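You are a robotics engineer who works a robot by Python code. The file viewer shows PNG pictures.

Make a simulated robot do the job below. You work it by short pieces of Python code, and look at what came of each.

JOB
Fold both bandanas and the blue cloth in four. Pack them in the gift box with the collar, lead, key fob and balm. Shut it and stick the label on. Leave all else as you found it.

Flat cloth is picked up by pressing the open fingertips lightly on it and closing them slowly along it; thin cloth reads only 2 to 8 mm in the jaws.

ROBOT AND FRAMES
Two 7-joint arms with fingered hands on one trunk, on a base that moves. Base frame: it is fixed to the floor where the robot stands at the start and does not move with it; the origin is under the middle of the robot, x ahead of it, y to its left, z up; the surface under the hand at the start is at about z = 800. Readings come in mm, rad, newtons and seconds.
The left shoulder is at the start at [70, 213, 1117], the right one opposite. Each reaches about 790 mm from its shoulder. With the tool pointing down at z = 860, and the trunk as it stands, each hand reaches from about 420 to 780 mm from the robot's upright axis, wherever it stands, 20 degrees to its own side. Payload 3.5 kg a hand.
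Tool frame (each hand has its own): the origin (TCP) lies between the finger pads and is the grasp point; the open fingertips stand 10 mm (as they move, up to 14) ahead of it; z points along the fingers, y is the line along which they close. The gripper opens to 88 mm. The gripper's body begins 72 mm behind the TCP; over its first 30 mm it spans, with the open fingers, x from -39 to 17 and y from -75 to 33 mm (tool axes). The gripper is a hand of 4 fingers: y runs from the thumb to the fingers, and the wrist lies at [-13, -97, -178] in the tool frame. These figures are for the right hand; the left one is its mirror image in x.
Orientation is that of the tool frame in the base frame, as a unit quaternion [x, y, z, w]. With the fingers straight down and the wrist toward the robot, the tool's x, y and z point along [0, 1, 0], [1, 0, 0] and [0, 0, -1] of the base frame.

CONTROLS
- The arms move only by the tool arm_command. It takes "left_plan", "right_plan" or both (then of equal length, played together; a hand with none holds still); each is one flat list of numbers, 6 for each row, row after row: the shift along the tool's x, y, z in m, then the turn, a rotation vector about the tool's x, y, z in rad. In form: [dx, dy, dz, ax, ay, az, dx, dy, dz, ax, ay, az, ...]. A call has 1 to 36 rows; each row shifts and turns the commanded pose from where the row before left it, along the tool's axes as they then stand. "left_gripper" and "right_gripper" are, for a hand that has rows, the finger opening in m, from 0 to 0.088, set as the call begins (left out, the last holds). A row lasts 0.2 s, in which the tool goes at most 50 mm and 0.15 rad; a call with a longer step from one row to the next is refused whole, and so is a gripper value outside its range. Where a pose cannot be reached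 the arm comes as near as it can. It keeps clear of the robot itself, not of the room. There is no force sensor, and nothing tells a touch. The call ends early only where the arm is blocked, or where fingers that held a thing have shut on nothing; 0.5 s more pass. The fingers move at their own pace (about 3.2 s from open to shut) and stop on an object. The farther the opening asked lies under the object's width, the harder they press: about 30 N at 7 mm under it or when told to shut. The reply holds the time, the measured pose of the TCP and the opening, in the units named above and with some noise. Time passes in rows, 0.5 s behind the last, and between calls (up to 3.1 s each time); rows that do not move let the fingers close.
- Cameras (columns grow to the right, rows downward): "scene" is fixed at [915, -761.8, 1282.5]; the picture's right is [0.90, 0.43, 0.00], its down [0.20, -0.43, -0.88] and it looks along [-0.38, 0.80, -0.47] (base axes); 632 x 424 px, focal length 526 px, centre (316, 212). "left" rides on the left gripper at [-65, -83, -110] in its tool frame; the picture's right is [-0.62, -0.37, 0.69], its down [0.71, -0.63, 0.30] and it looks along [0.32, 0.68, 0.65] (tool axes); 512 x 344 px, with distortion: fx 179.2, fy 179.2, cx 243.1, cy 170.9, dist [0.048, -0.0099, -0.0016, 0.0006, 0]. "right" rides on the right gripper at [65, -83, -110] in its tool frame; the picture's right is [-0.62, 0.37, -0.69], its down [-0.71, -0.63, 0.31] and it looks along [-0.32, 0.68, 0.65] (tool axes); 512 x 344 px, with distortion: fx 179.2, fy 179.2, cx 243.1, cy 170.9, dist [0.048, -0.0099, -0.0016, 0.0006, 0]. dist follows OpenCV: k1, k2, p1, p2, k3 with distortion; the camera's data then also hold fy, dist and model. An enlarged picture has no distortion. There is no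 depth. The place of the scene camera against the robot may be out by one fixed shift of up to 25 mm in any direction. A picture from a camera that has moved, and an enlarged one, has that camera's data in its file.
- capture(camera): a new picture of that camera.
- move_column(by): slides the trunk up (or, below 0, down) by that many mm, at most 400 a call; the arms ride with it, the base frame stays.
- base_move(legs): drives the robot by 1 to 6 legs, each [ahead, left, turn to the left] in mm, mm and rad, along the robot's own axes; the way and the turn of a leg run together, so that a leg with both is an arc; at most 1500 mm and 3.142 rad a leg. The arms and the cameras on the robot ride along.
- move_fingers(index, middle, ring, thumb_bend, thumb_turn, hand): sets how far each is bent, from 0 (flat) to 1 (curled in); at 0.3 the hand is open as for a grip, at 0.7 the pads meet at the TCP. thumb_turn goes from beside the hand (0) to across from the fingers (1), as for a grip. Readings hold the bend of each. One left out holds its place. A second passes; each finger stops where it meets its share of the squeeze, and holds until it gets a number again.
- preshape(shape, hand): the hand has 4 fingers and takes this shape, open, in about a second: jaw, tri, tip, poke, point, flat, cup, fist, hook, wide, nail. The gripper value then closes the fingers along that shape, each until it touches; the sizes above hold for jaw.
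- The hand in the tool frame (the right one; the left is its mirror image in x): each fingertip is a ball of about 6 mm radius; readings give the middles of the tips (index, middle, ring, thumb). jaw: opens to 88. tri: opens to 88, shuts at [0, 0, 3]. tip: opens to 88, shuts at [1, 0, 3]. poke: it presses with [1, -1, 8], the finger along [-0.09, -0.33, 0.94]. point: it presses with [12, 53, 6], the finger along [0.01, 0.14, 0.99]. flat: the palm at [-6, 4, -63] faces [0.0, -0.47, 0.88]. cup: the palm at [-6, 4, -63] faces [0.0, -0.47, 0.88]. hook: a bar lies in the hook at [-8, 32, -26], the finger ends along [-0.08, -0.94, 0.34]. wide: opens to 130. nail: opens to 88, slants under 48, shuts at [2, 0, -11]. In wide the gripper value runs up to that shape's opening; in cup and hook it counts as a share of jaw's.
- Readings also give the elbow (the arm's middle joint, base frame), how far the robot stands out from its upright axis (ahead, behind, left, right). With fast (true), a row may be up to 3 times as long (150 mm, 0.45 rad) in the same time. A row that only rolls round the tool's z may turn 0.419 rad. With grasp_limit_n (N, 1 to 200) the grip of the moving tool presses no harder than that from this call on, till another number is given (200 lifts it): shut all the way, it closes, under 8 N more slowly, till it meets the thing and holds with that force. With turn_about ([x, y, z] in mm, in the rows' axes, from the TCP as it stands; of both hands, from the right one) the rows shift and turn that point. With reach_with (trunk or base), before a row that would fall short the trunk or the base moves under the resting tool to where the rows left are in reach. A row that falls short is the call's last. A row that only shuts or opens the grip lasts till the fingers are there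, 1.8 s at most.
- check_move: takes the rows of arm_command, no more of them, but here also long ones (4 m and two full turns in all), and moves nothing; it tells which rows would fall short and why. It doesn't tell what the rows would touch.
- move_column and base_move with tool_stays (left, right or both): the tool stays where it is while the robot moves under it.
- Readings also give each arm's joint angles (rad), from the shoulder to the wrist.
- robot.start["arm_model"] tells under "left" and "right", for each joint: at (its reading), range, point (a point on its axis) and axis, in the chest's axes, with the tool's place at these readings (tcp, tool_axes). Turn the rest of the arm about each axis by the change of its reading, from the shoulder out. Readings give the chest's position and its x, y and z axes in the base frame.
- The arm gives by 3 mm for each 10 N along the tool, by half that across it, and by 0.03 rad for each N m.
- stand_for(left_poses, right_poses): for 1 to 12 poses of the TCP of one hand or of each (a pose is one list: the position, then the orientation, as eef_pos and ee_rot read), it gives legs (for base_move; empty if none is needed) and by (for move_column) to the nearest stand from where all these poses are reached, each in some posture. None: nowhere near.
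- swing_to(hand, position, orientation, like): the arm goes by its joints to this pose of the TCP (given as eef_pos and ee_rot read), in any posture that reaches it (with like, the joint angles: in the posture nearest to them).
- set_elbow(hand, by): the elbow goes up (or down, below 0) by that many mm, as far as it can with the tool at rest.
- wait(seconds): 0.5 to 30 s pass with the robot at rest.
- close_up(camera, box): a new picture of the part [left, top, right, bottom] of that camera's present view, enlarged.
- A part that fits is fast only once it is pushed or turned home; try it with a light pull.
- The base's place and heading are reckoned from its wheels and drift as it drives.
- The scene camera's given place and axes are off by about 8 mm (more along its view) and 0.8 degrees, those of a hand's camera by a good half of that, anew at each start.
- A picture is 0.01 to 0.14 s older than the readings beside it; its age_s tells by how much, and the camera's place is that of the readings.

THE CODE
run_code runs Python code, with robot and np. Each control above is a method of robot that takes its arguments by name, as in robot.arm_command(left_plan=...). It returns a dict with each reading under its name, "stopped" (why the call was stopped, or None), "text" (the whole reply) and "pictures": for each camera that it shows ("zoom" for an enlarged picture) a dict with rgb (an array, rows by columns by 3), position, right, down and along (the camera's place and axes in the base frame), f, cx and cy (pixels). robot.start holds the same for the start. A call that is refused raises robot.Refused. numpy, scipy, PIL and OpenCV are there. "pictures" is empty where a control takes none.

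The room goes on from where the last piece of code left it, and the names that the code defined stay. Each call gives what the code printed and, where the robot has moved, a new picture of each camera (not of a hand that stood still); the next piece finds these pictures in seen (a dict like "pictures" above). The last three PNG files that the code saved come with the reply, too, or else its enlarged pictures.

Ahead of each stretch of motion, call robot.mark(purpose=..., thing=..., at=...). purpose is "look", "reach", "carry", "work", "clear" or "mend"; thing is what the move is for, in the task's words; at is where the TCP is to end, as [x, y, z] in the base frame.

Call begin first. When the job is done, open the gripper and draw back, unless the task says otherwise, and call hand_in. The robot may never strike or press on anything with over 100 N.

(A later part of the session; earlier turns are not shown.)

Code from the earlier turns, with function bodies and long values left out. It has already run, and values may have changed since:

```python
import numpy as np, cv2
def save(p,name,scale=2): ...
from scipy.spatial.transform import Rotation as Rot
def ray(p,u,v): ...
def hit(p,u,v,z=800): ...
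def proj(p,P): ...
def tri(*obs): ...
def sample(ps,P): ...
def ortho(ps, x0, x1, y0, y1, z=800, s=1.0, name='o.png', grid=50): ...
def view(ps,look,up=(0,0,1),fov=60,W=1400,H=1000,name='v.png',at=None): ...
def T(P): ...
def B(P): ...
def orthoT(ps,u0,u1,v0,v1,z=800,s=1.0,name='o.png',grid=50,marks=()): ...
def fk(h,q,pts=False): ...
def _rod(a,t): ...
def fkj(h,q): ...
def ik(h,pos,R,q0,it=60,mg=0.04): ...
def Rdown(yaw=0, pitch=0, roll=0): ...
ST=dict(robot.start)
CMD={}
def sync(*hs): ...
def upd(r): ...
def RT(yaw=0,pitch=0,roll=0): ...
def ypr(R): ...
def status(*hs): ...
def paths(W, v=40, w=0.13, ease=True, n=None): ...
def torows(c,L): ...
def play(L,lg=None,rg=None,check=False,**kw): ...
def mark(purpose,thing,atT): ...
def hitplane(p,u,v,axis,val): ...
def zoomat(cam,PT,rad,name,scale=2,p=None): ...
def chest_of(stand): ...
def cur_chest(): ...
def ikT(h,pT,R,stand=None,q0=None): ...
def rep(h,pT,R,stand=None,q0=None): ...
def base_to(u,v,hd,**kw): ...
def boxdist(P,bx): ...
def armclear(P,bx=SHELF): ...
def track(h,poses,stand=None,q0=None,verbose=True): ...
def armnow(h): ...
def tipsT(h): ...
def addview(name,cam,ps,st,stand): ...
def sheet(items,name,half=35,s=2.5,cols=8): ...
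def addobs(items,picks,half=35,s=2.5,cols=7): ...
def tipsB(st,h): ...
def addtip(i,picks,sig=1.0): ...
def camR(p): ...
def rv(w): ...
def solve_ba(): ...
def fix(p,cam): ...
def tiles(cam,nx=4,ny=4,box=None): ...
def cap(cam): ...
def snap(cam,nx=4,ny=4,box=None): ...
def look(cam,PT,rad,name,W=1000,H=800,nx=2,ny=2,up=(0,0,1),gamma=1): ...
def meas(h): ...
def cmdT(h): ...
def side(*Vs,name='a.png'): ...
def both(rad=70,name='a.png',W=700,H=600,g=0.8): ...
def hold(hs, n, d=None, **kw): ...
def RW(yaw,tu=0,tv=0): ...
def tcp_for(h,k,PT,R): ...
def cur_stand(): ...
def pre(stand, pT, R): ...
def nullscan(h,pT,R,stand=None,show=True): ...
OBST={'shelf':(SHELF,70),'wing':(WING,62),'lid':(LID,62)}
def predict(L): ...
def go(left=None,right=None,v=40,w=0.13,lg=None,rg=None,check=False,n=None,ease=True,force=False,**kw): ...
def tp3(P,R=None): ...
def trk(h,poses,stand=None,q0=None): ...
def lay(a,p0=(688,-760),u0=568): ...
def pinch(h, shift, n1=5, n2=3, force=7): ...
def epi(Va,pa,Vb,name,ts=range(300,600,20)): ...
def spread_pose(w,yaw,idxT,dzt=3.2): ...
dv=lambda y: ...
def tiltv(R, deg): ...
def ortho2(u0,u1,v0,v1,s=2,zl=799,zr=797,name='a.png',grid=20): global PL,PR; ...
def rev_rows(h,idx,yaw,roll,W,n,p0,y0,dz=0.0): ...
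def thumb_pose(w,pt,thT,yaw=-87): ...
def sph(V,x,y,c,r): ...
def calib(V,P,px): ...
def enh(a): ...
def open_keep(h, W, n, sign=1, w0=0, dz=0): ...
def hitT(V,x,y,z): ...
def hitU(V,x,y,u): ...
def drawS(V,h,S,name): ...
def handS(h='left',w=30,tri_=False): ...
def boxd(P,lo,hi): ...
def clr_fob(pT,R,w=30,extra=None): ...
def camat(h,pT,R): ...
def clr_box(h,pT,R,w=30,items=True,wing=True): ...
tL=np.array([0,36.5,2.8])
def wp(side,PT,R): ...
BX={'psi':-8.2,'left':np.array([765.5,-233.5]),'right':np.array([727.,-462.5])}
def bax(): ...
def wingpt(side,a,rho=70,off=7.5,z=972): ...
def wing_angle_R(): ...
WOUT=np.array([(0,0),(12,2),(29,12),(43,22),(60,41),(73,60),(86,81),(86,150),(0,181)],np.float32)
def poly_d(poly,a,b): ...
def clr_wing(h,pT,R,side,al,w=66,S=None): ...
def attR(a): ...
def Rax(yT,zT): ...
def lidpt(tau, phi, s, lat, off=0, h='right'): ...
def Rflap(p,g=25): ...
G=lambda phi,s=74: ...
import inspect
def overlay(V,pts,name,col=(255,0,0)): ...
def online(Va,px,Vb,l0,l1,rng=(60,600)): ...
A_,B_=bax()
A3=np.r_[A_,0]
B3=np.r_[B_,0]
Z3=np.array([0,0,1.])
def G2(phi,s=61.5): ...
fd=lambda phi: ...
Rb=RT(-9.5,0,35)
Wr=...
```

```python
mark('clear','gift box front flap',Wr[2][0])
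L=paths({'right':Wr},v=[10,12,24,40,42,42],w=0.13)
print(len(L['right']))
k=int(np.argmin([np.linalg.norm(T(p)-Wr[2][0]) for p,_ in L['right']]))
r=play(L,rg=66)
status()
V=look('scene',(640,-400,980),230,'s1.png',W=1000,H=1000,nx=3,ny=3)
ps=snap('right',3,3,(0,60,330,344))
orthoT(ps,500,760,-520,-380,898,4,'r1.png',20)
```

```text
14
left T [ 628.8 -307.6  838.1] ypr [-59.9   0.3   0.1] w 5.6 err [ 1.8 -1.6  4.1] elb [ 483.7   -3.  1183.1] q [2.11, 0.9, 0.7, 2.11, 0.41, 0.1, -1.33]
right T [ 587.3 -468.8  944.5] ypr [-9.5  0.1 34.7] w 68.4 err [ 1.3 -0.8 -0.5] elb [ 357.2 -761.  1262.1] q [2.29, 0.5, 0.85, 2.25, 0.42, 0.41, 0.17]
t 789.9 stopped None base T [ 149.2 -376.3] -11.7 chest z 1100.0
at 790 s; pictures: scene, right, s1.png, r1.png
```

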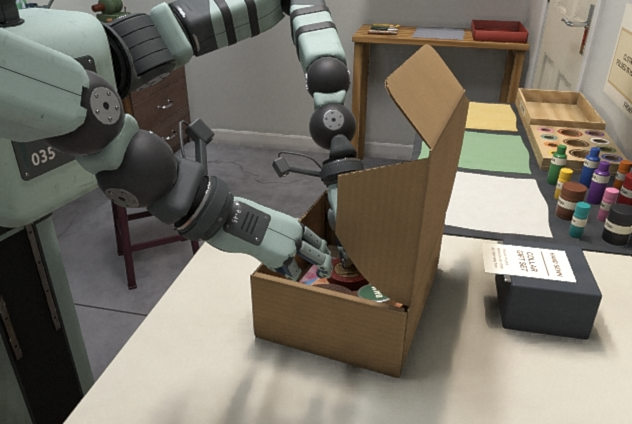

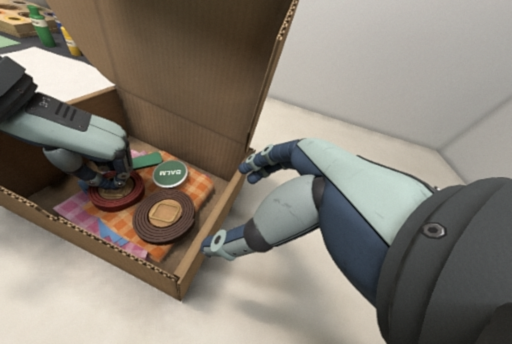

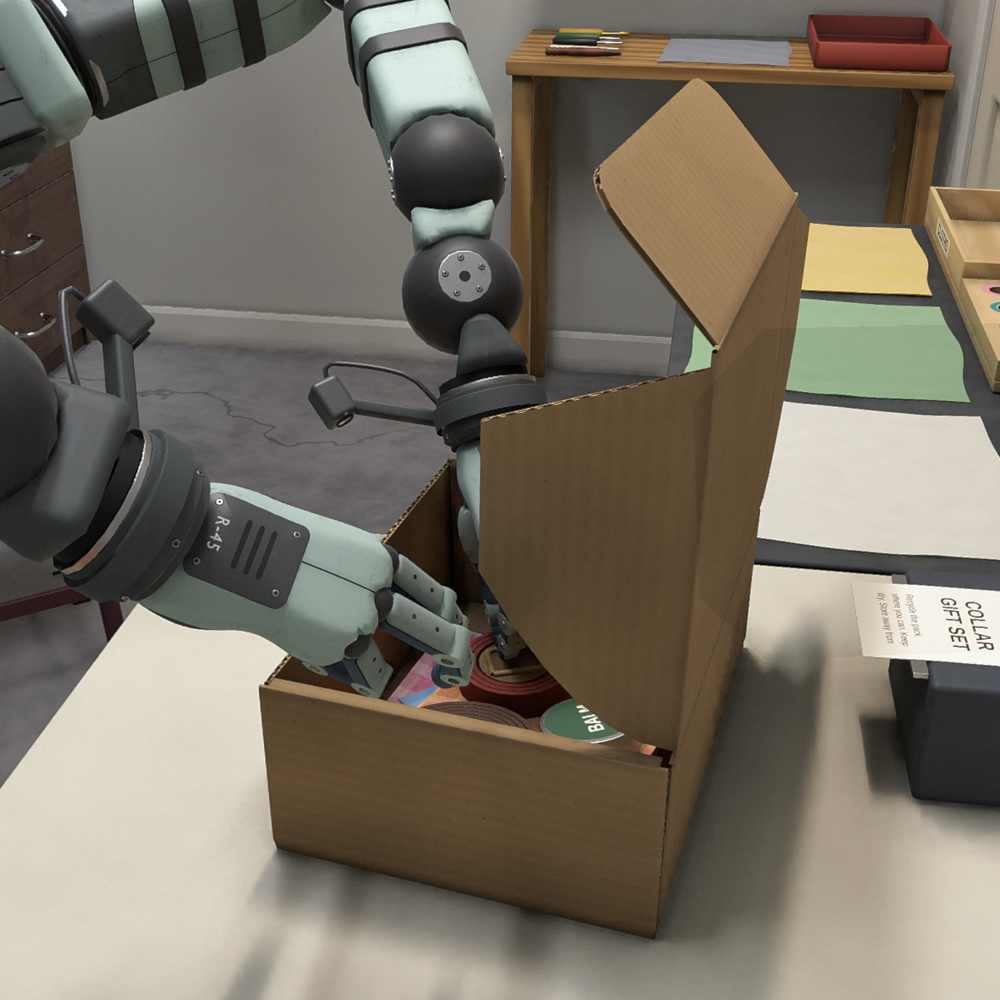

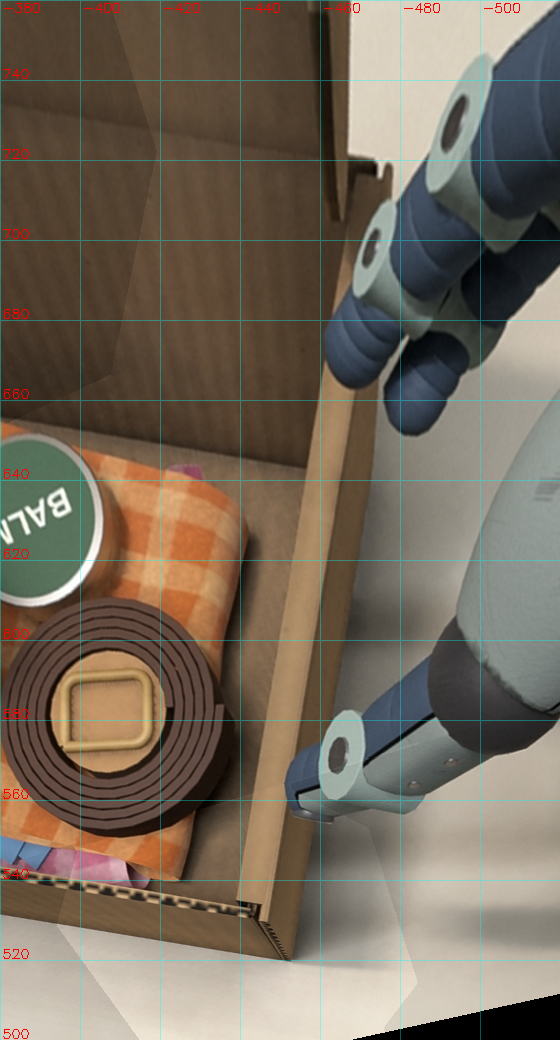

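```python
tp=np.array(ST['right_fingertips']);print(tp)
def align(R,ti,tt,dirT):
    d=R@(ti-tt);d/=np.linalg.norm(d);t=B(np.array(dirT,float));t/=np.linalg.norm(t)
    ax=np.cross(d,t);return Rot.from_rotvec(ax/np.linalg.norm(ax)*np.arcsin(np.linalg.norm(ax))).as_matrix()@R
ti,tt=np.array([6.8,37.8,3.3]),np.array([0.6,-39.3,3.])
Rb2=align(RT(-9.5,0,33),ti,tt,A3);print(ypr(Rb2))
PI=np.array([623,-459.3,904.])
pb=tcp_for('right',ti,PI,Rb2);print(pb,T(B(pb)+tp@Rb2.T))
mark('reach','gift box (hold it by its right wall)',pb)
r=go(right=[(pb+[0,-1,14],Rb2),(pb+[0,0,-5],Rb2)],v=[20,8],force=True)
status();print(tipsT('right'))
V2=look('right',(585,-452,900),70,'r1.png',W=1000,H=800,nx=2,ny=2)
V=look('scene',(585,-452,900),90,'s1.png',W=1000,H=700)
```

```text
[[  6.8  38.6   2.4]
 [ -6.7  39.1   3.1]
 [-21.2  -5.7 -46.7]
 [ -0.4 -40.9   3.4]]
[-13.5  -2.3  32.9]
[ 584.5 -457.8  904.6] [[ 623.7 -460.   904.7]
 [ 621.3 -470.7  896.8]
 [ 570.  -498.7  932.5]
 [ 545.  -446.8  903.2]]
left T [ 628.4 -308.   838.2] ypr [-59.9   0.3   0.1] w 4.4 err [ 1.4 -2.   4.2] elb [ 483.7   -3.  1183.1] q [2.11, 0.9, 0.7, 2.11, 0.41, 0.1, -1.33]
right T [ 586.3 -459.6  904.1] ypr [-13.3  -2.7  33.3] w 64.8 err [ 1.8 -1.8  4.5] elb [ 385.8 -733.8 1251. ] q [2.2, 0.38, 0.83, 2.22, 0.46, 0.49, 0.29]
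t 791.4 stopped None base T [ 149.2 -376.4] -11.8 chest z 1100.0
[[ 625.5 -461.7  904. ]
 [ 623.1 -472.3  896. ]
 [ 572.1 -500.8  931.7]
 [ 546.5 -448.3  904.9]]
at 791 s; pictures: scene, right, r1.png, s1.png
```

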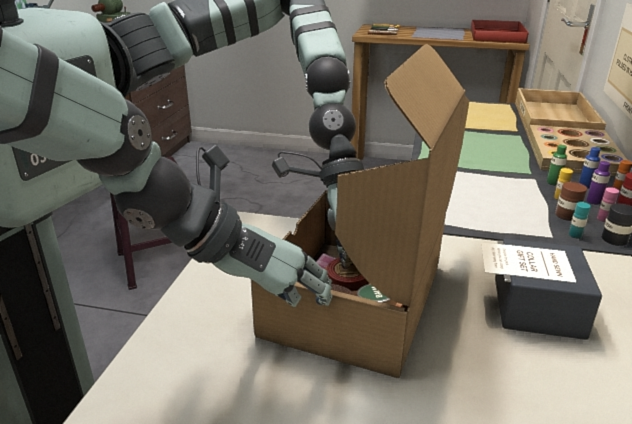

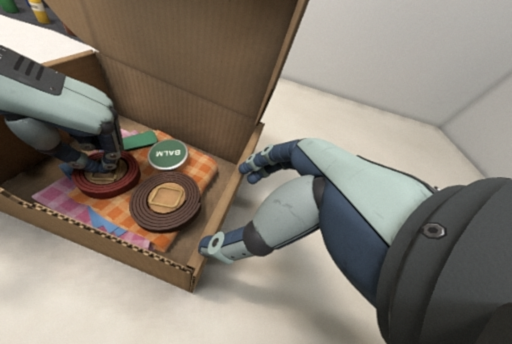

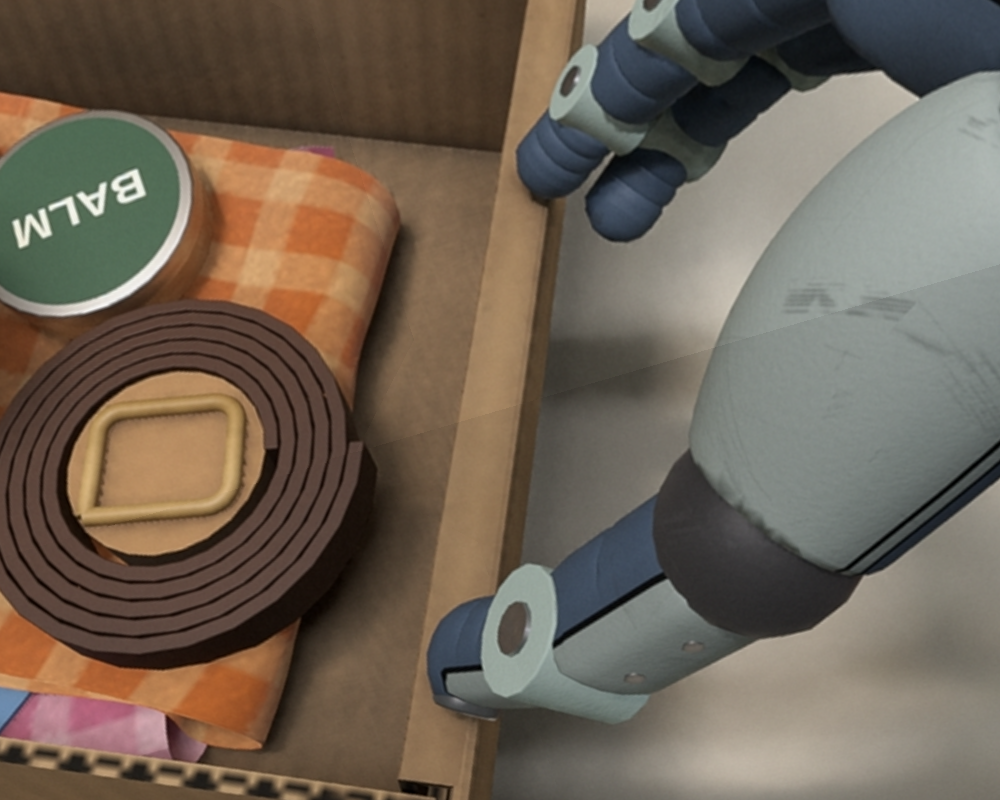

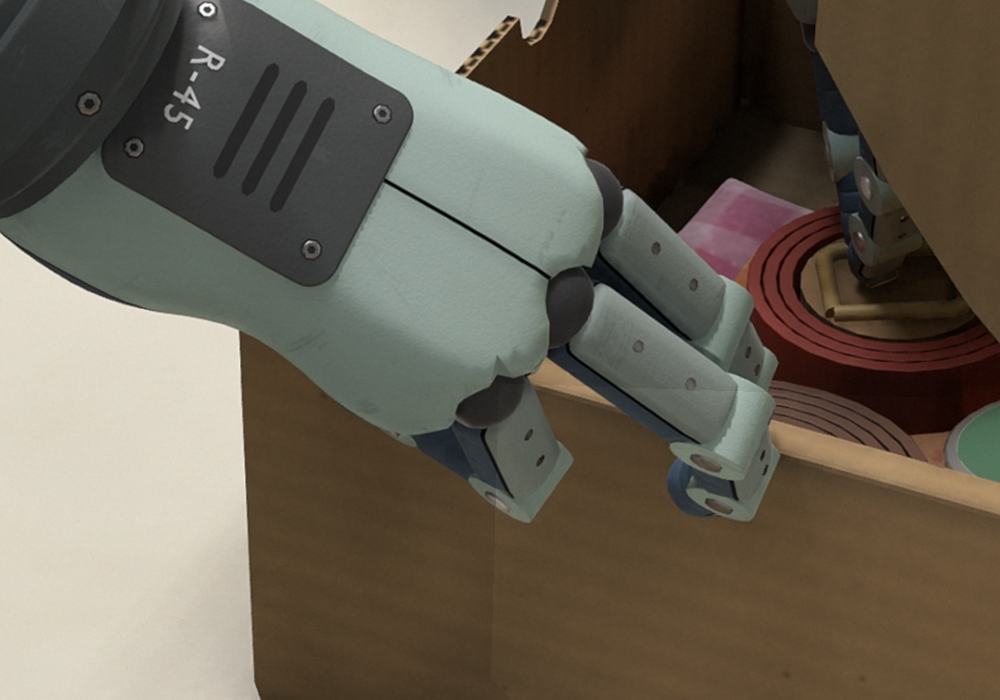

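```python
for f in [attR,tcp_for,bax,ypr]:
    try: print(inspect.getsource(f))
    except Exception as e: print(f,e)
print(tL,BX)
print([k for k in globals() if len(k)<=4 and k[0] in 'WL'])
V=look('right',(770,-200,990),130,'r1.png',W=1000,H=900,nx=2,ny=2)
overlay(V,[np.r_[BX['left']+r_*B_,898+h_] for r_,h_ in WOUT],'r1.png');
```

```text
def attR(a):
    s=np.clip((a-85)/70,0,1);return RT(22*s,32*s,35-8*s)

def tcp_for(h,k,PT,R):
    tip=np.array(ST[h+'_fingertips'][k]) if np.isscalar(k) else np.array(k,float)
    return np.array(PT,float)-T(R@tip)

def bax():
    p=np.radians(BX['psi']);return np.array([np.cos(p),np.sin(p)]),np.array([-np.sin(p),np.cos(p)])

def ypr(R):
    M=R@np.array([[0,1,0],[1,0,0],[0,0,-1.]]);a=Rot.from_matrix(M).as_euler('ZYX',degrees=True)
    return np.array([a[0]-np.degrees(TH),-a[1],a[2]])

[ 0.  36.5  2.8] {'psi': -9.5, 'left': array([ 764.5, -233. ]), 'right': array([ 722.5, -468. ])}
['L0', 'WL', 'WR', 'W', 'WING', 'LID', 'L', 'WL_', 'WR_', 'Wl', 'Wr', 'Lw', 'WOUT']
at 791 s; pictures: r1.png
```

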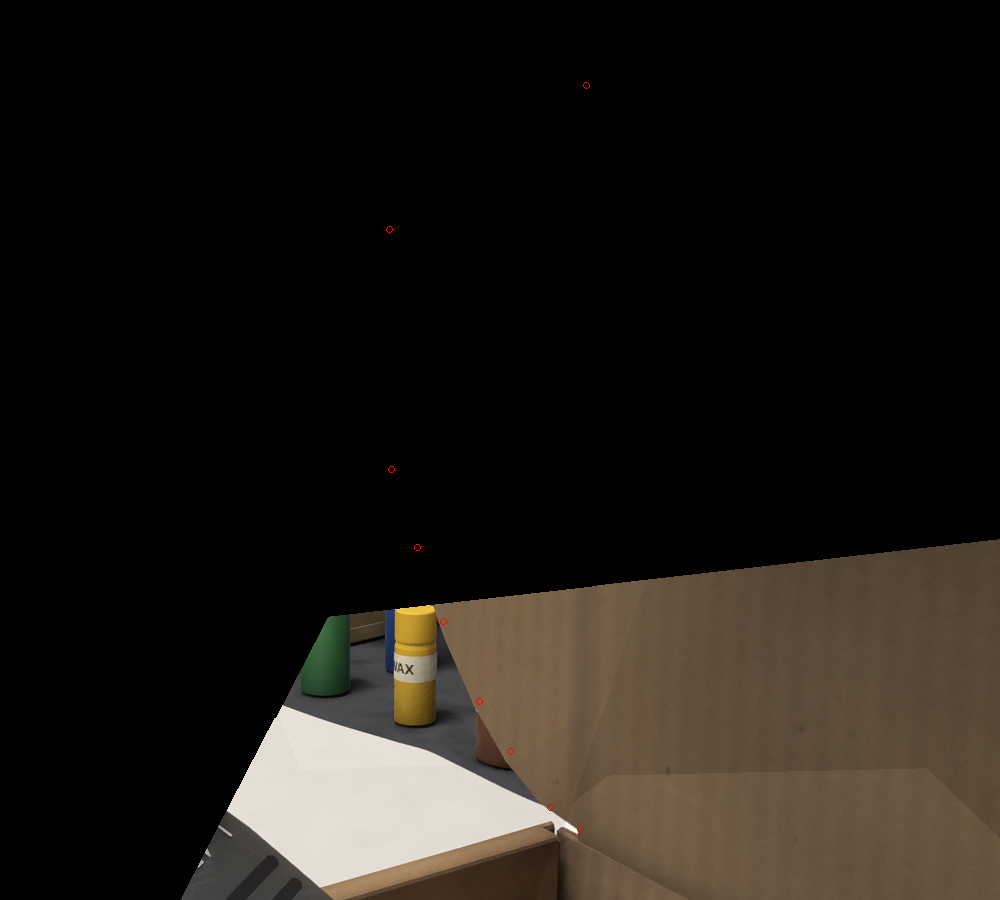

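```python
def lidax(tau):
    t=np.radians(tau);return Z3*np.cos(t)-A3*np.sin(t), -(A3*np.cos(t)+Z3*np.sin(t))   # along the lid, inner normal
HZ={'left':899.,'right':898.}
def wpt(side,tau,a,rho,h,off=7.5):
    el,ni=lidax(tau);s=-1 if side=='right' else 1;a=np.radians(a)
    e=np.sin(a)*ni+s*np.cos(a)*B3;n=-np.cos(a)*ni+s*np.sin(a)*B3
    return np.r_[BX[side],HZ[side]]+h*el+rho*e+off*n
def panels(tau,phi,aL,aR):
    el,ni=lidax(tau);HR=np.r_[BX['right'],898.];Wd=float((BX['left']-BX['right'])@B_)
    rect=lambda a,b,c,d:np.array([(a,c),(b,c),(b,d),(a,d)],np.float32)
    P={'lid':(HR,B3,el,rect(0,Wd,0,188))}
    f=np.radians(phi);P['flap']=(HR+188*el,B3,el*np.cos(f)+ni*np.sin(f),rect(0,Wd,0,86))
    for side,a,s in (('left',aL,1),('right',aR,-1)):
        a=np.radians(a);P['w'+side[0]]=(np.r_[BX[side],HZ[side]],np.sin(a)*ni+s*np.cos(a)*B3,el,WOUT.astype(np.float32))
    P['front']=(HR-189*A3,B3,Z3,rect(-9,Wd+9,-100,0))
    P['Lwall']=(HR+(Wd+6)*B3,-A3,Z3,rect(0,190,-100,-3));P['Rwall']=(HR-6*B3,-A3,Z3,rect(0,190,-100,-3))
    return P
def clr(h,pT,R,w,st,S=None,skip=(0,)):
    S=handS(h,w) if S is None else S;C=T(B(np.array(pT,float))+S[:,:3]@R.T);out={}
    for k,(o,e1,e2,pl) in panels(*st).items():
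        n=np.cross(e1,e2);th=4.5 if 'wall' in k else 1.5
        d=np.array([np.hypot(poly_d(pl,(c-o)@e1,(c-o)@e2),(c-o)@n) for c in C])-S[:,3]-th
        t0=d[0];d[list(skip)]=1e9
        if d.min()<25 or t0<25: out[k]=(round(d.min()),int(d.argmin()),round(t0))
    return out
RL=RT(-12,0,-35)
seq=[(-3,0,70,88,22),(-3,0,70,88,7.5),(0,20,70,92,7.5),(2,45,66,105,7.5),(3,70,60,125,7.5),(3,100,56,138,7.5),(20,100,56,138,7.5),(40,97,56,138,7.5),(58,95,56,138,7.5)]
Wl=[((630,-298,900),RT(-55,0,-3)),((655,-215,965),RT(-35,0,-20)),((715,-120,985),RT(-16,0,-33)),((765,-118,986),RL)]
for p,R in Wl: print(p,clr('left',p,R,60,(-3,40,0,83)))
W2=[]
for tau,a,rho,h,off in seq:
    p=tcp_for('left',tL,wpt('left',tau,a,rho,h,off),RL);W2.append((p,RL));print(tau,a,p,clr('left',p,RL,60,(tau,40,a,90)),'R:',clr('right',T(CMD['right'][0]),CMD['right'][1],66,(tau,40,a,88),skip=(0,16)))
OBST.pop('wing',None);OBST.pop('lid',None)
trk('left',Wl+W2)
```

```text
(630, -298, 900) {}
(655, -215, 965) {}
(715, -120, 985) {}
(765, -118, 986) {'wl': (25, 1, 20)}
-3 0 [ 766.9 -159.2  988. ] {'wl': (9, 4, 15)} R: {'front': (6, 17, 83), 'Rwall': (5, 17, -3)}
-3 0 [ 752.6 -156.8  988.8] {'wl': (1, 1, 0)} R: {'front': (6, 17, 83), 'Rwall': (5, 17, -3)}
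0 20 [ 723.7 -153.6  993.3] {'wl': (3, 1, 0)} R: {'front': (6, 17, 83), 'Rwall': (5, 17, -3)}
2 45 [ 693.3 -165.2 1004.8] {'wl': (5, 1, 0)} R: {'front': (6, 17, 83), 'Rwall': (5, 17, -3)}
3 70 [ 674.2 -186.7 1023.3] {'wl': (5, 1, 0)} R: {'front': (6, 17, 83), 'Rwall': (5, 17, -3)}
3 100 [ 666.  -215.7 1036.2] {'wl': (3, 1, 0)} R: {'front': (6, 17, 83), 'Rwall': (5, 17, -3)}
20 100 [ 629.9 -209.6 1011.7] {'wl': (2, 1, 0)} R: {'wr': (16, 1, 27), 'front': (6, 17, 83), 'Rwall': (5, 17, -3)}
40 97 [ 599.1 -201.4  970.7] {'lid': (20, 2, 46), 'wl': (2, 1, 0)} R: {'flap': (10, 24, 141), 'wr': (8, 1, 4), 'front': (6, 17, 83), 'Rwall': (5, 17, -3)}
58 95 [ 584.6 -197.   926.6] {'lid': (18, 2, 47), 'wl': (2, 1, 0), 'Lwall': (29, 1, 19)} R: {'wr': (5, 17, 4), 'front': (6, 17, 83), 'Rwall': (5, 17, -3)}
   l [ 630 -298  900] [-55.  -0.  -3.] OK q 2.29 0.94 0.74 2.12 0.56 -0.05 -1.16 elb [ 460.   12. 1209.] j5 [ 567. -170. 1134.] {'shelf': 634} cam [ 534. -264. 1013.]
   l [ 655 -215  965] [-35.  -0. -20.] OK q 2.51 1.23 0.72 1.97 0.76 -0.34 -0.99 elb [ 401.   69. 1182.] j5 [ 573.  -73. 1178.] {'shelf': 652} cam [ 574. -187. 1091.]
   l [ 715 -120  985] [-16.  -0. -33.] OK q 2.53 1.34 0.69 1.62 0.79 -0.50 -0.95 elb [ 384.   85. 1157.] j5 [ 598.   23. 1175.] {'shelf': 655} cam [ 637.  -92. 1113.]
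   l [ 765 -118  986] [-12.  -0. -35.] OK q 2.36 1.20 0.72 1.43 0.62 -0.57 -0.84 elb [ 417.   62. 1173.] j5 [ 636.   19. 1168.] {'shelf': 655} cam [ 686.  -91. 1113.]
   l [ 767. -159.  988.] [-12.  -0. -35.] OK q 2.32 1.15 0.76 1.51 0.58 -0.48 -0.74 elb [ 427.   54. 1179.] j5 [ 639.  -15. 1169.] {'shelf': 655} cam [ 688. -132. 1115.]
   l [ 753. -157.  989.] [-12.  -0. -35.] OK q 2.37 1.20 0.76 1.58 0.62 -0.46 -0.76 elb [ 415.   63. 1174.] j5 [ 626.  -11. 1171.] {'shelf': 655} cam [ 673. -130. 1116.]
   l [ 724. -154.  993.] [-12.  -0. -35.] OK q 2.47 1.30 0.75 1.70 0.72 -0.40 -0.78 elb [ 392.   79. 1163.] j5 [ 599.   -5. 1177.] {'shelf': 655} cam [ 645. -127. 1121.]
   l [ 693. -165. 1005.] [-12.  -0. -35.] OK q 2.57 1.39 0.77 1.84 0.84 -0.34 -0.74 elb [ 375.   90. 1151.] j5 [ 570.  -12. 1188.] {'shelf': 655} cam [ 614. -138. 1132.]
   l [ 674. -187. 1023.] [-12.  -0. -35.] OK q 2.62 1.39 0.81 1.94 0.89 -0.30 -0.64 elb [ 372.   91. 1154.] j5 [ 552.  -30. 1206.] {'shelf': 655} cam [ 595. -160. 1151.]
   l [ 666. -216. 1036.] [-12.  -0. -35.] OK q 2.62 1.33 0.84 2.01 0.86 -0.27 -0.52 elb [ 378.   85. 1168.] j5 [ 544.  -56. 1218.] {'shelf': 655} cam [ 587. -189. 1164.]
   l [ 630. -210. 1012.] [-12.  -0. -35.] OK q 2.67 1.49 0.83 2.17 0.96 -0.20 -0.54 elb [ 357.  100. 1130.] j5 [ 512.  -47. 1195.] {'shelf': 655} cam [ 551. -183. 1139.]
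   l [ 599. -201.  971.] [-12.  -0. -35.] OK q 2.66 1.68 0.83 2.29 1.04 -0.11 -0.61 elb [ 333.  109. 1080.] j5 [ 486.  -35. 1156.] {'shelf': 655} cam [ 520. -175. 1098.]
   l [ 585. -197.  927.] [-12.  -0. -35.] OK q 2.60 1.81 0.78 2.34 1.02 -0.03 -0.73 elb [ 312.  109. 1045.] j5 [ 476.  -27. 1112.] {'shelf': 655} cam [ 505. -170. 1054.]
at 791 s; pictures: none, as the robot has not moved
```

```python
pR,RR=T(CMD['right'][0]),CMD['right'][1]
def rollabout(R,deg): return Rot.from_rotvec(B(A3)*np.radians(deg)).as_matrix()@R
for dg in (0,6,10):
    R2=rollabout(RR,dg);print(dg,ypr(R2),'cam lat',(T(B(pR)+R2@np.array([70,-92,-121.]))[:2]-BX['right'])@B_)
    for tau in range(30,66,5): print('  ',tau,{k:v for k,v in clr('right',pR+[1.8,-1.8,4.5],R2,66,(tau,40,100,89),skip=(0,16)).items() if k in('flap','lid','wr')})
V=look('scene',(500,-455,1030),90,'s1.png',W=800,H=700)
S=handS('right',66);Cc=T(B(pR+[1.8,-1.8,4.5])+S[:,:3]@RR.T);overlay(V,Cc[24:],'s1.png');
```

```text
0 [-13.5  -2.3  32.9] cam lat -13.695480416253577
   30 {'wr': (10, 1, 12)}
   35 {'wr': (10, 1, 8)}
   40 {'flap': (7, 24, 137), 'wr': (10, 1, 7)}
   45 {'flap': (0, 24, 129), 'wr': (11, 1, 7)}
   50 {'flap': (9, 25, 121), 'wr': (11, 1, 7)}
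   55 {'flap': (25, 25, 114), 'wr': (6, 17, 7)}
   60 {'lid': (24, 2, 41), 'wr': (7, 17, 7)}
   65 {'lid': (22, 2, 34), 'wr': (8, 17, 7)}
6 [-13.2  -2.7  38.9] cam lat -28.660280339742013
   30 {'wr': (11, 1, 12)}
   35 {'wr': (11, 1, 7)}
   40 {'flap': (19, 24, 137), 'wr': (11, 1, 6)}
   45 {'flap': (14, 24, 129), 'wr': (12, 1, 6)}
   50 {'flap': (19, 25, 121), 'wr': (12, 1, 6)}
   55 {'wr': (7, 17, 6)}
   60 {'wr': (8, 17, 7)}
   65 {'lid': (24, 1, 34), 'wr': (9, 17, 7)}
10 [-13.   -3.   42.9] cam lat -38.549737762458314
   30 {'wr': (12, 1, 12)}
   35 {'wr': (12, 1, 7)}
   40 {'wr': (12, 1, 6)}
   45 {'flap': (23, 24, 129), 'wr': (12, 1, 6)}
   50 {'wr': (12, 1, 6)}
   55 {'wr': (8, 17, 6)}
   60 {'wr': (9, 17, 6)}
   65 {'lid': (25, 1, 34), 'wr': (10, 17, 6)}
at 791 s; pictures: s1.png
```

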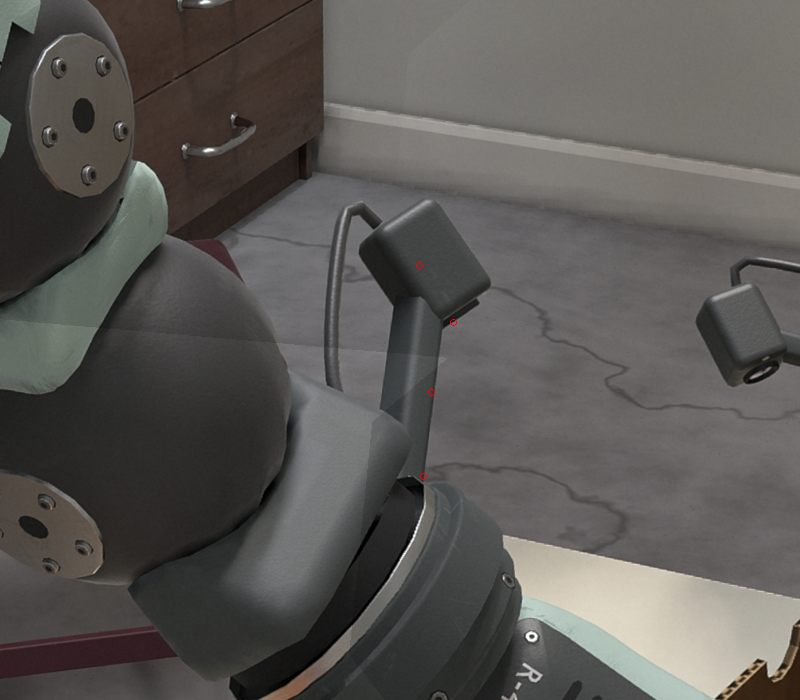

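```python
Rb3=rollabout(RR,3);pb3=pR+1.2*B3+[0,0,-1.3]
Wl=[((629,-303,875),RT(-59,0,0)),((640,-262,945),RT(-45,0,-12)),((690,-150,982),RT(-22,0,-29)),((752,-118,987),RL),(W2[0][0]+3*B3,RL)]
for p,R in Wl: print(p,clr('left',p,R,60,(-3,40,0,83)))
mark('reach','gift box left side flap',Wl[-1][0])
L=paths({'left':Wl},v=[30,42,45,40,28]);n=len(L['left'])
print(min(min([v[0] for v in clr('left',T(p),R,60,(-3,40,0,83),skip=(5000%28,)).values()]+[99]) for p,R in L['left'][2:]),n)
Lr=paths({'right':[(pb3,Rb3)]},n=2)['right'];L['right']=Lr+[Lr[-1]]*(n-len(Lr))
r=play(L,lg=60)
status();print(tipsT('right'));print(tipsT('left'),ST['left_fingertips'])
V2=look('left',(775,-190,980),110,'l1.png',W=1000,H=900,nx=2,ny=2)
overlay(V2,[wpt('left',-3,0,r_,h_,0) for r_,h_ in WOUT]+[np.r_[BX['left']+6*B_-k*A_,899] for k in (0,50,100,150,190)],'l1.png');
```

```text
(629, -303, 875) {}
(640, -262, 945) {}
(690, -150, 982) {}
(752, -118, 987) {'wl': (19, 1, 15)}
[ 767.4 -156.2  988. ] {'wl': (11, 4, 15)}
10 12
left T [ 767.3 -156.4  988.2] ypr [-11.9  -0.2 -34.9] w 62.4 err [-0.1 -0.2  0.2] elb [ 423.7   56.2 1179.1] q [2.34, 1.17, 0.75, 1.52, 0.59, -0.48, -0.75]
right T [ 586.4 -458.8  905. ] ypr [-13.2  -3.2  36.4] w 67.2 err [ 1.7 -2.2  6.7] elb [ 383.8 -746.7 1242.1] q [2.18, 0.43, 0.82, 2.23, 0.39, 0.51, 0.25]
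t 794.3 stopped None base T [ 149.2 -376.3] -11.7 chest z 1100.2
[[ 625.6 -461.   905. ]
 [ 623.2 -471.1  896.4]
 [ 571.9 -501.4  930.3]
 [ 547.7 -447.7  905.2]]
[[ 801.7 -165.9  985.2]
 [ 770.9 -127.8 1017.2]
 [ 770.1 -112.3 1014.8]
 [ 730.3 -150.1  985.9]] [[-0.1, 35.7, 3.6], [7.0, -2.4, -40.2], [20.7, -6.4, -46.8], [0.2, -37.5, 2.8]]
at 794 s; pictures: scene, right, left, l1.png
```

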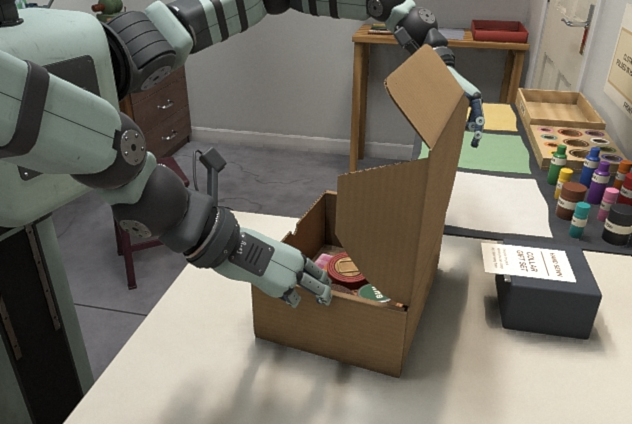

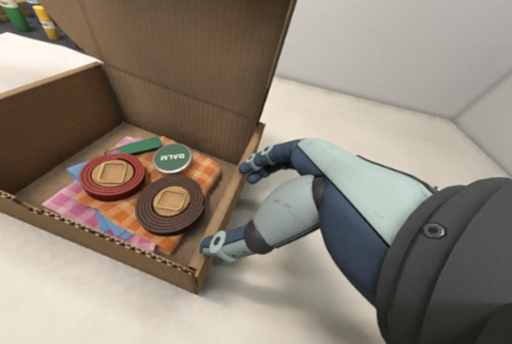

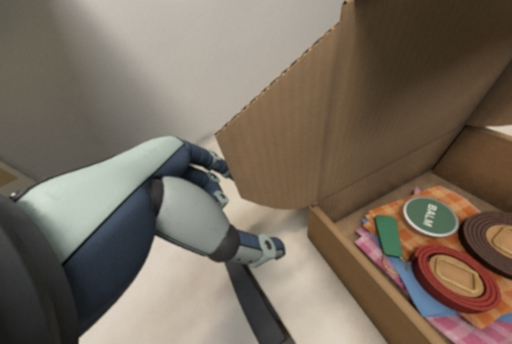

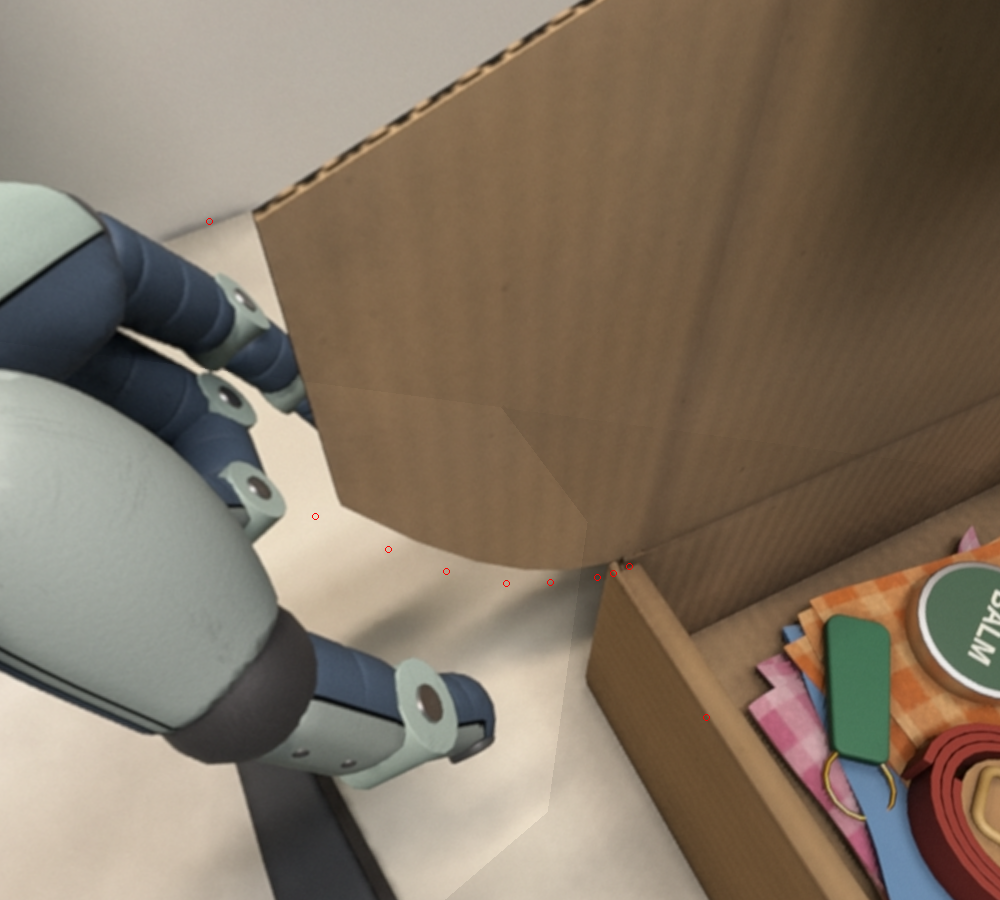

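```python
ps=snap('left',3,3,(200,0,512,344))
orthoT(ps,600,800,-330,-170,900,5,'l2.png',20)
def hitPl(V,x,y,o_,n_):
    o,d=ray(V,x,y);o=T(np.array(o));d=T(np.array(d));return o+d*((o_-o)@n_)/(d@n_)
el,ni=lidax(-3);H=np.r_[BX['left'],899.]
for px in [(255,215),(341,504),(600,0),(650,545),(700,335),(785,10)]:
    P=hitPl(V2,*px,H,ni);print(px,P.round(1),'rho %.1f h %.1f'%((P-H)@B3,(P-H)@el))
Vs=look('scene',(770,-200,1000),120,'s1.png',W=900,H=1000)
```

```text
(255, 215) [ 785.4 -155.4 1048. ] rho 80.0 h 149.2
(341, 504) [ 782.  -154.6  980.8] rho 80.2 h 81.9
(600, 0) [ 777.4 -208.9 1066.2] rho 25.9 h 167.4
(650, 545) [ 763.8 -239.5  906.9] rho -6.5 h 7.9
(700, 335) [ 768.1 -240.8  992. ] rho -7.1 h 93.1
(785, 10) [ 771.3 -243.4 1059. ] rho -9.1 h 160.2
at 794 s; pictures: l2.png, s1.png
```

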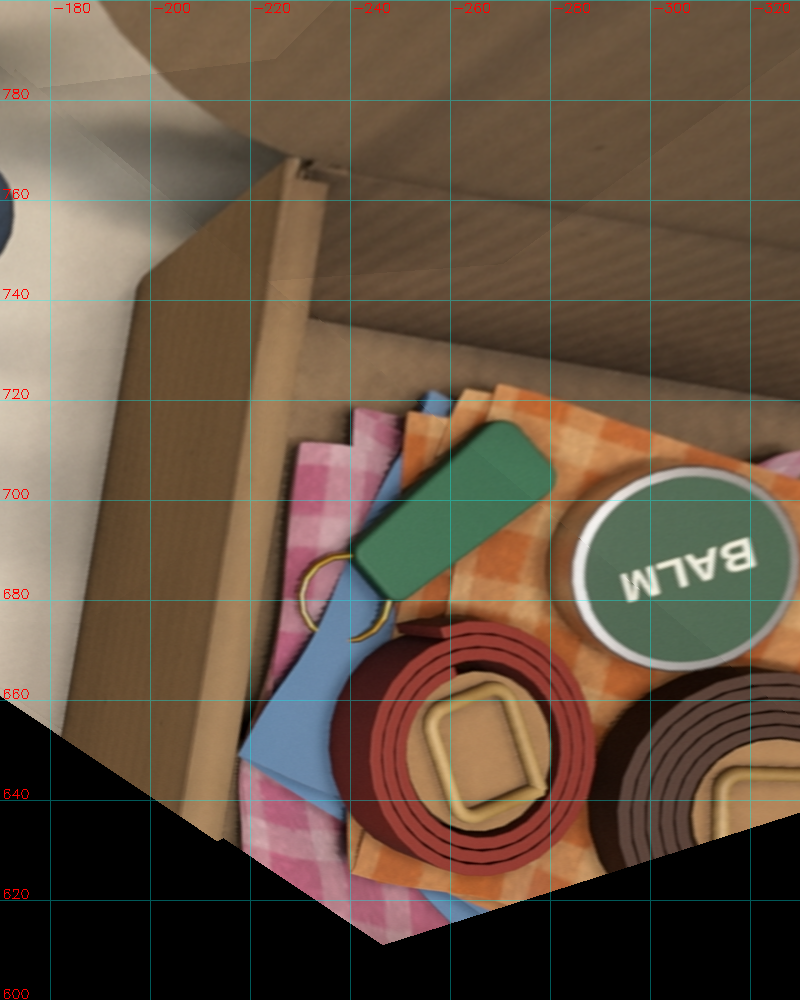

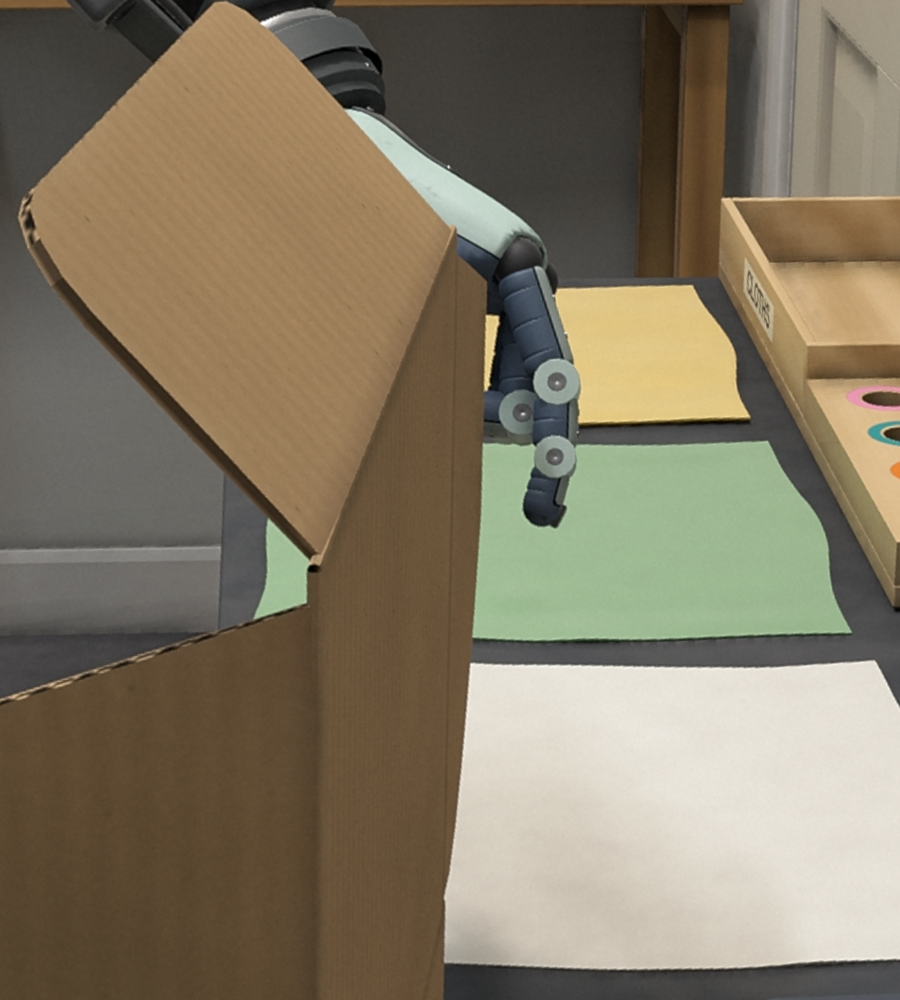

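```python
BX['left']=np.array([764.,-239.3]);tL=np.array([0,35.9,3.3])
seq=[(-3,0,71,90,8),(0,20,70,94,7.5),(2,45,66,106,7.5),(3,70,60,124,7.5),(4,99,56,137,7.5)]
W2=[(tcp_for('left',tL,wpt('left',*s),RL),RL) for s in seq]
for s,(p,R) in zip(seq,W2): print(p,clr('left',p,R,60,(s[0],40,s[1],83)))
mark('work','gift box left side flap',W2[-1][0])
r=go(left=W2,v=15)
status();print(tipsT('right'));print(tipsT('left'),ST['left_fingertips'])
V2=look('left',(710,-240,970),120,'l1.png',W=1000,H=900,nx=2,ny=2)
Vs=look('scene',(660,-380,980),230,'s1.png',W=1000,H=1000,nx=3,ny=3)
```

```text
[ 753.5 -162.1  991.2] {'wl': (2, 1, 1)}
[ 723.9 -159.8  995.7] {'wl': (4, 1, 1)}
[ 693.4 -171.3 1006.2] {'wl': (6, 1, 1)}
[ 674.4 -192.9 1022.7] {'wl': (5, 1, 0)}
[ 664.1 -220.4 1034.4] {'wl': (3, 1, 0)}
left T [ 664.  -219.7 1034.5] ypr [-11.8  -0.  -34.7] w 60.8 err [-0.1  0.7  0.1] elb [ 376.7   84.5 1168.9] q [2.65, 1.34, 0.81, 2.05, 0.87, -0.25, -0.5]
right T [ 585.9 -458.4  904.9] ypr [-13.1  -3.3  36.3] w 66.8 err [ 1.2 -1.8  6.6] elb [ 383.8 -746.7 1242.1] q [2.18, 0.43, 0.82, 2.23, 0.39, 0.5, 0.25]
t 797.0 stopped None base T [ 149.1 -376.3] -11.7 chest z 1100.4
[[ 625.1 -460.4  904.8]
 [ 622.7 -470.6  896.2]
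 [ 571.6 -501.   930.3]
 [ 547.1 -447.3  905.2]]
[[ 696.6 -228.3 1031.2]
 [ 667.3 -191.  1062.3]
 [ 666.7 -175.7 1061.2]
 [ 627.  -213.4 1032.1]] [[0.5, 33.7, 3.7], [7.8, -2.6, -39.2], [20.7, -6.4, -46.8], [0.2, -37.5, 2.8]]
at 797 s; pictures: scene, left, l1.png, s1.png
```

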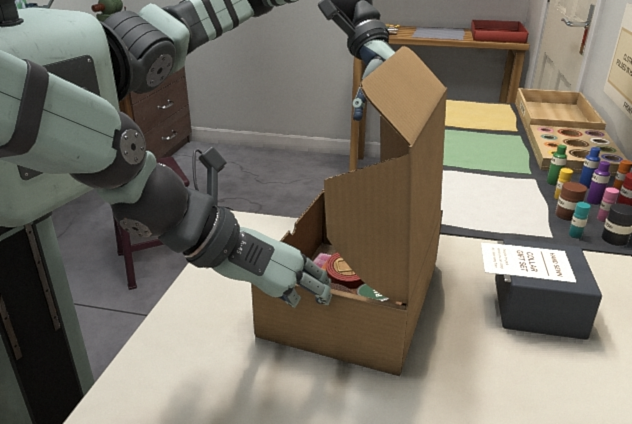

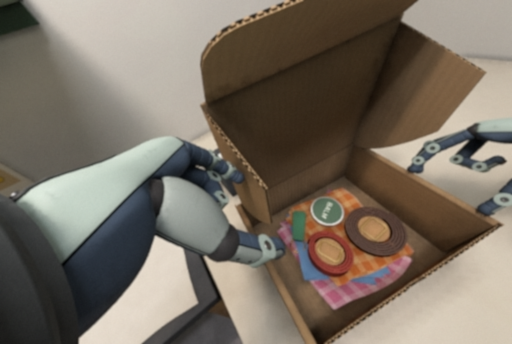

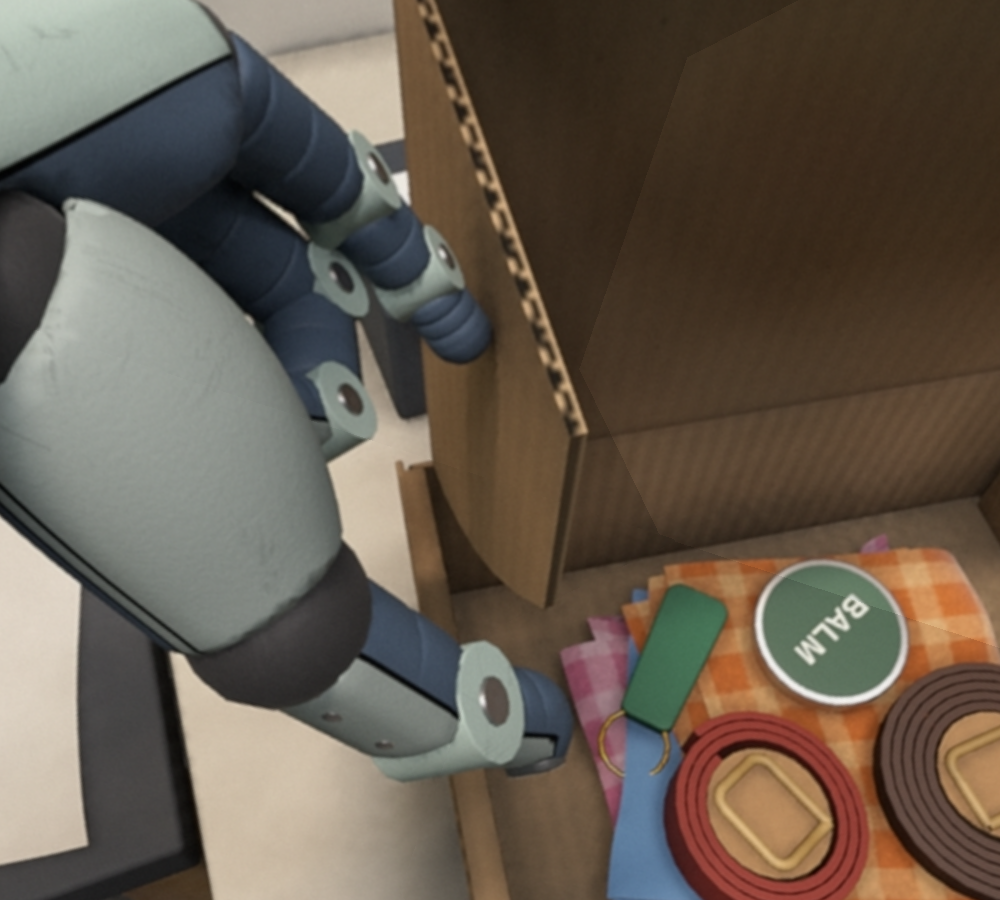

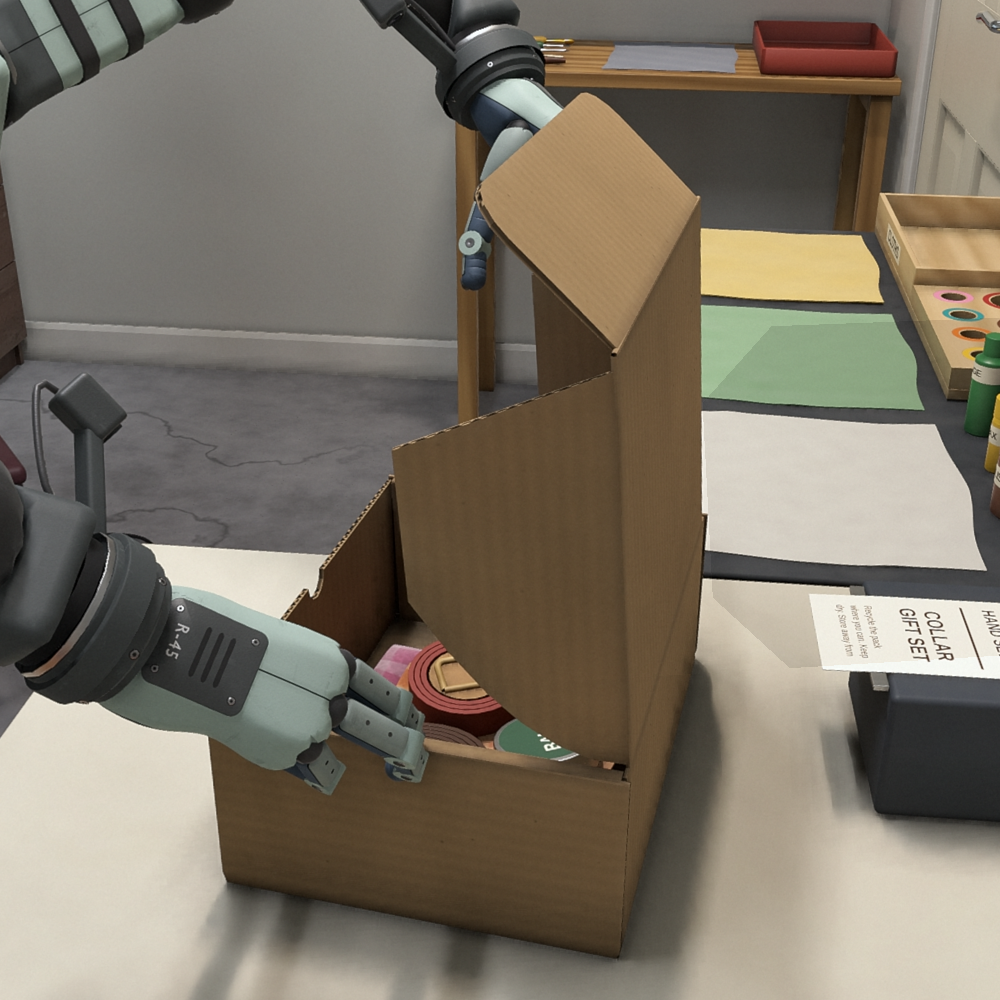

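```python
ps=snap('left',3,3,(200,100,512,344))
orthoT(ps,520,800,-500,-160,900,3,'l2.png',20)
ps=snap('right',3,3,(0,40,330,344))
orthoT(ps,500,790,-500,-180,898,3,'r1.png',20)
X,res=tri((V2,583,435),(Vs,533,277));print(T(X),res)
```

```text
[ 661.2 -235.7 1040.6] [0.8, 0.8]
at 797 s; pictures: l2.png, r1.png
```

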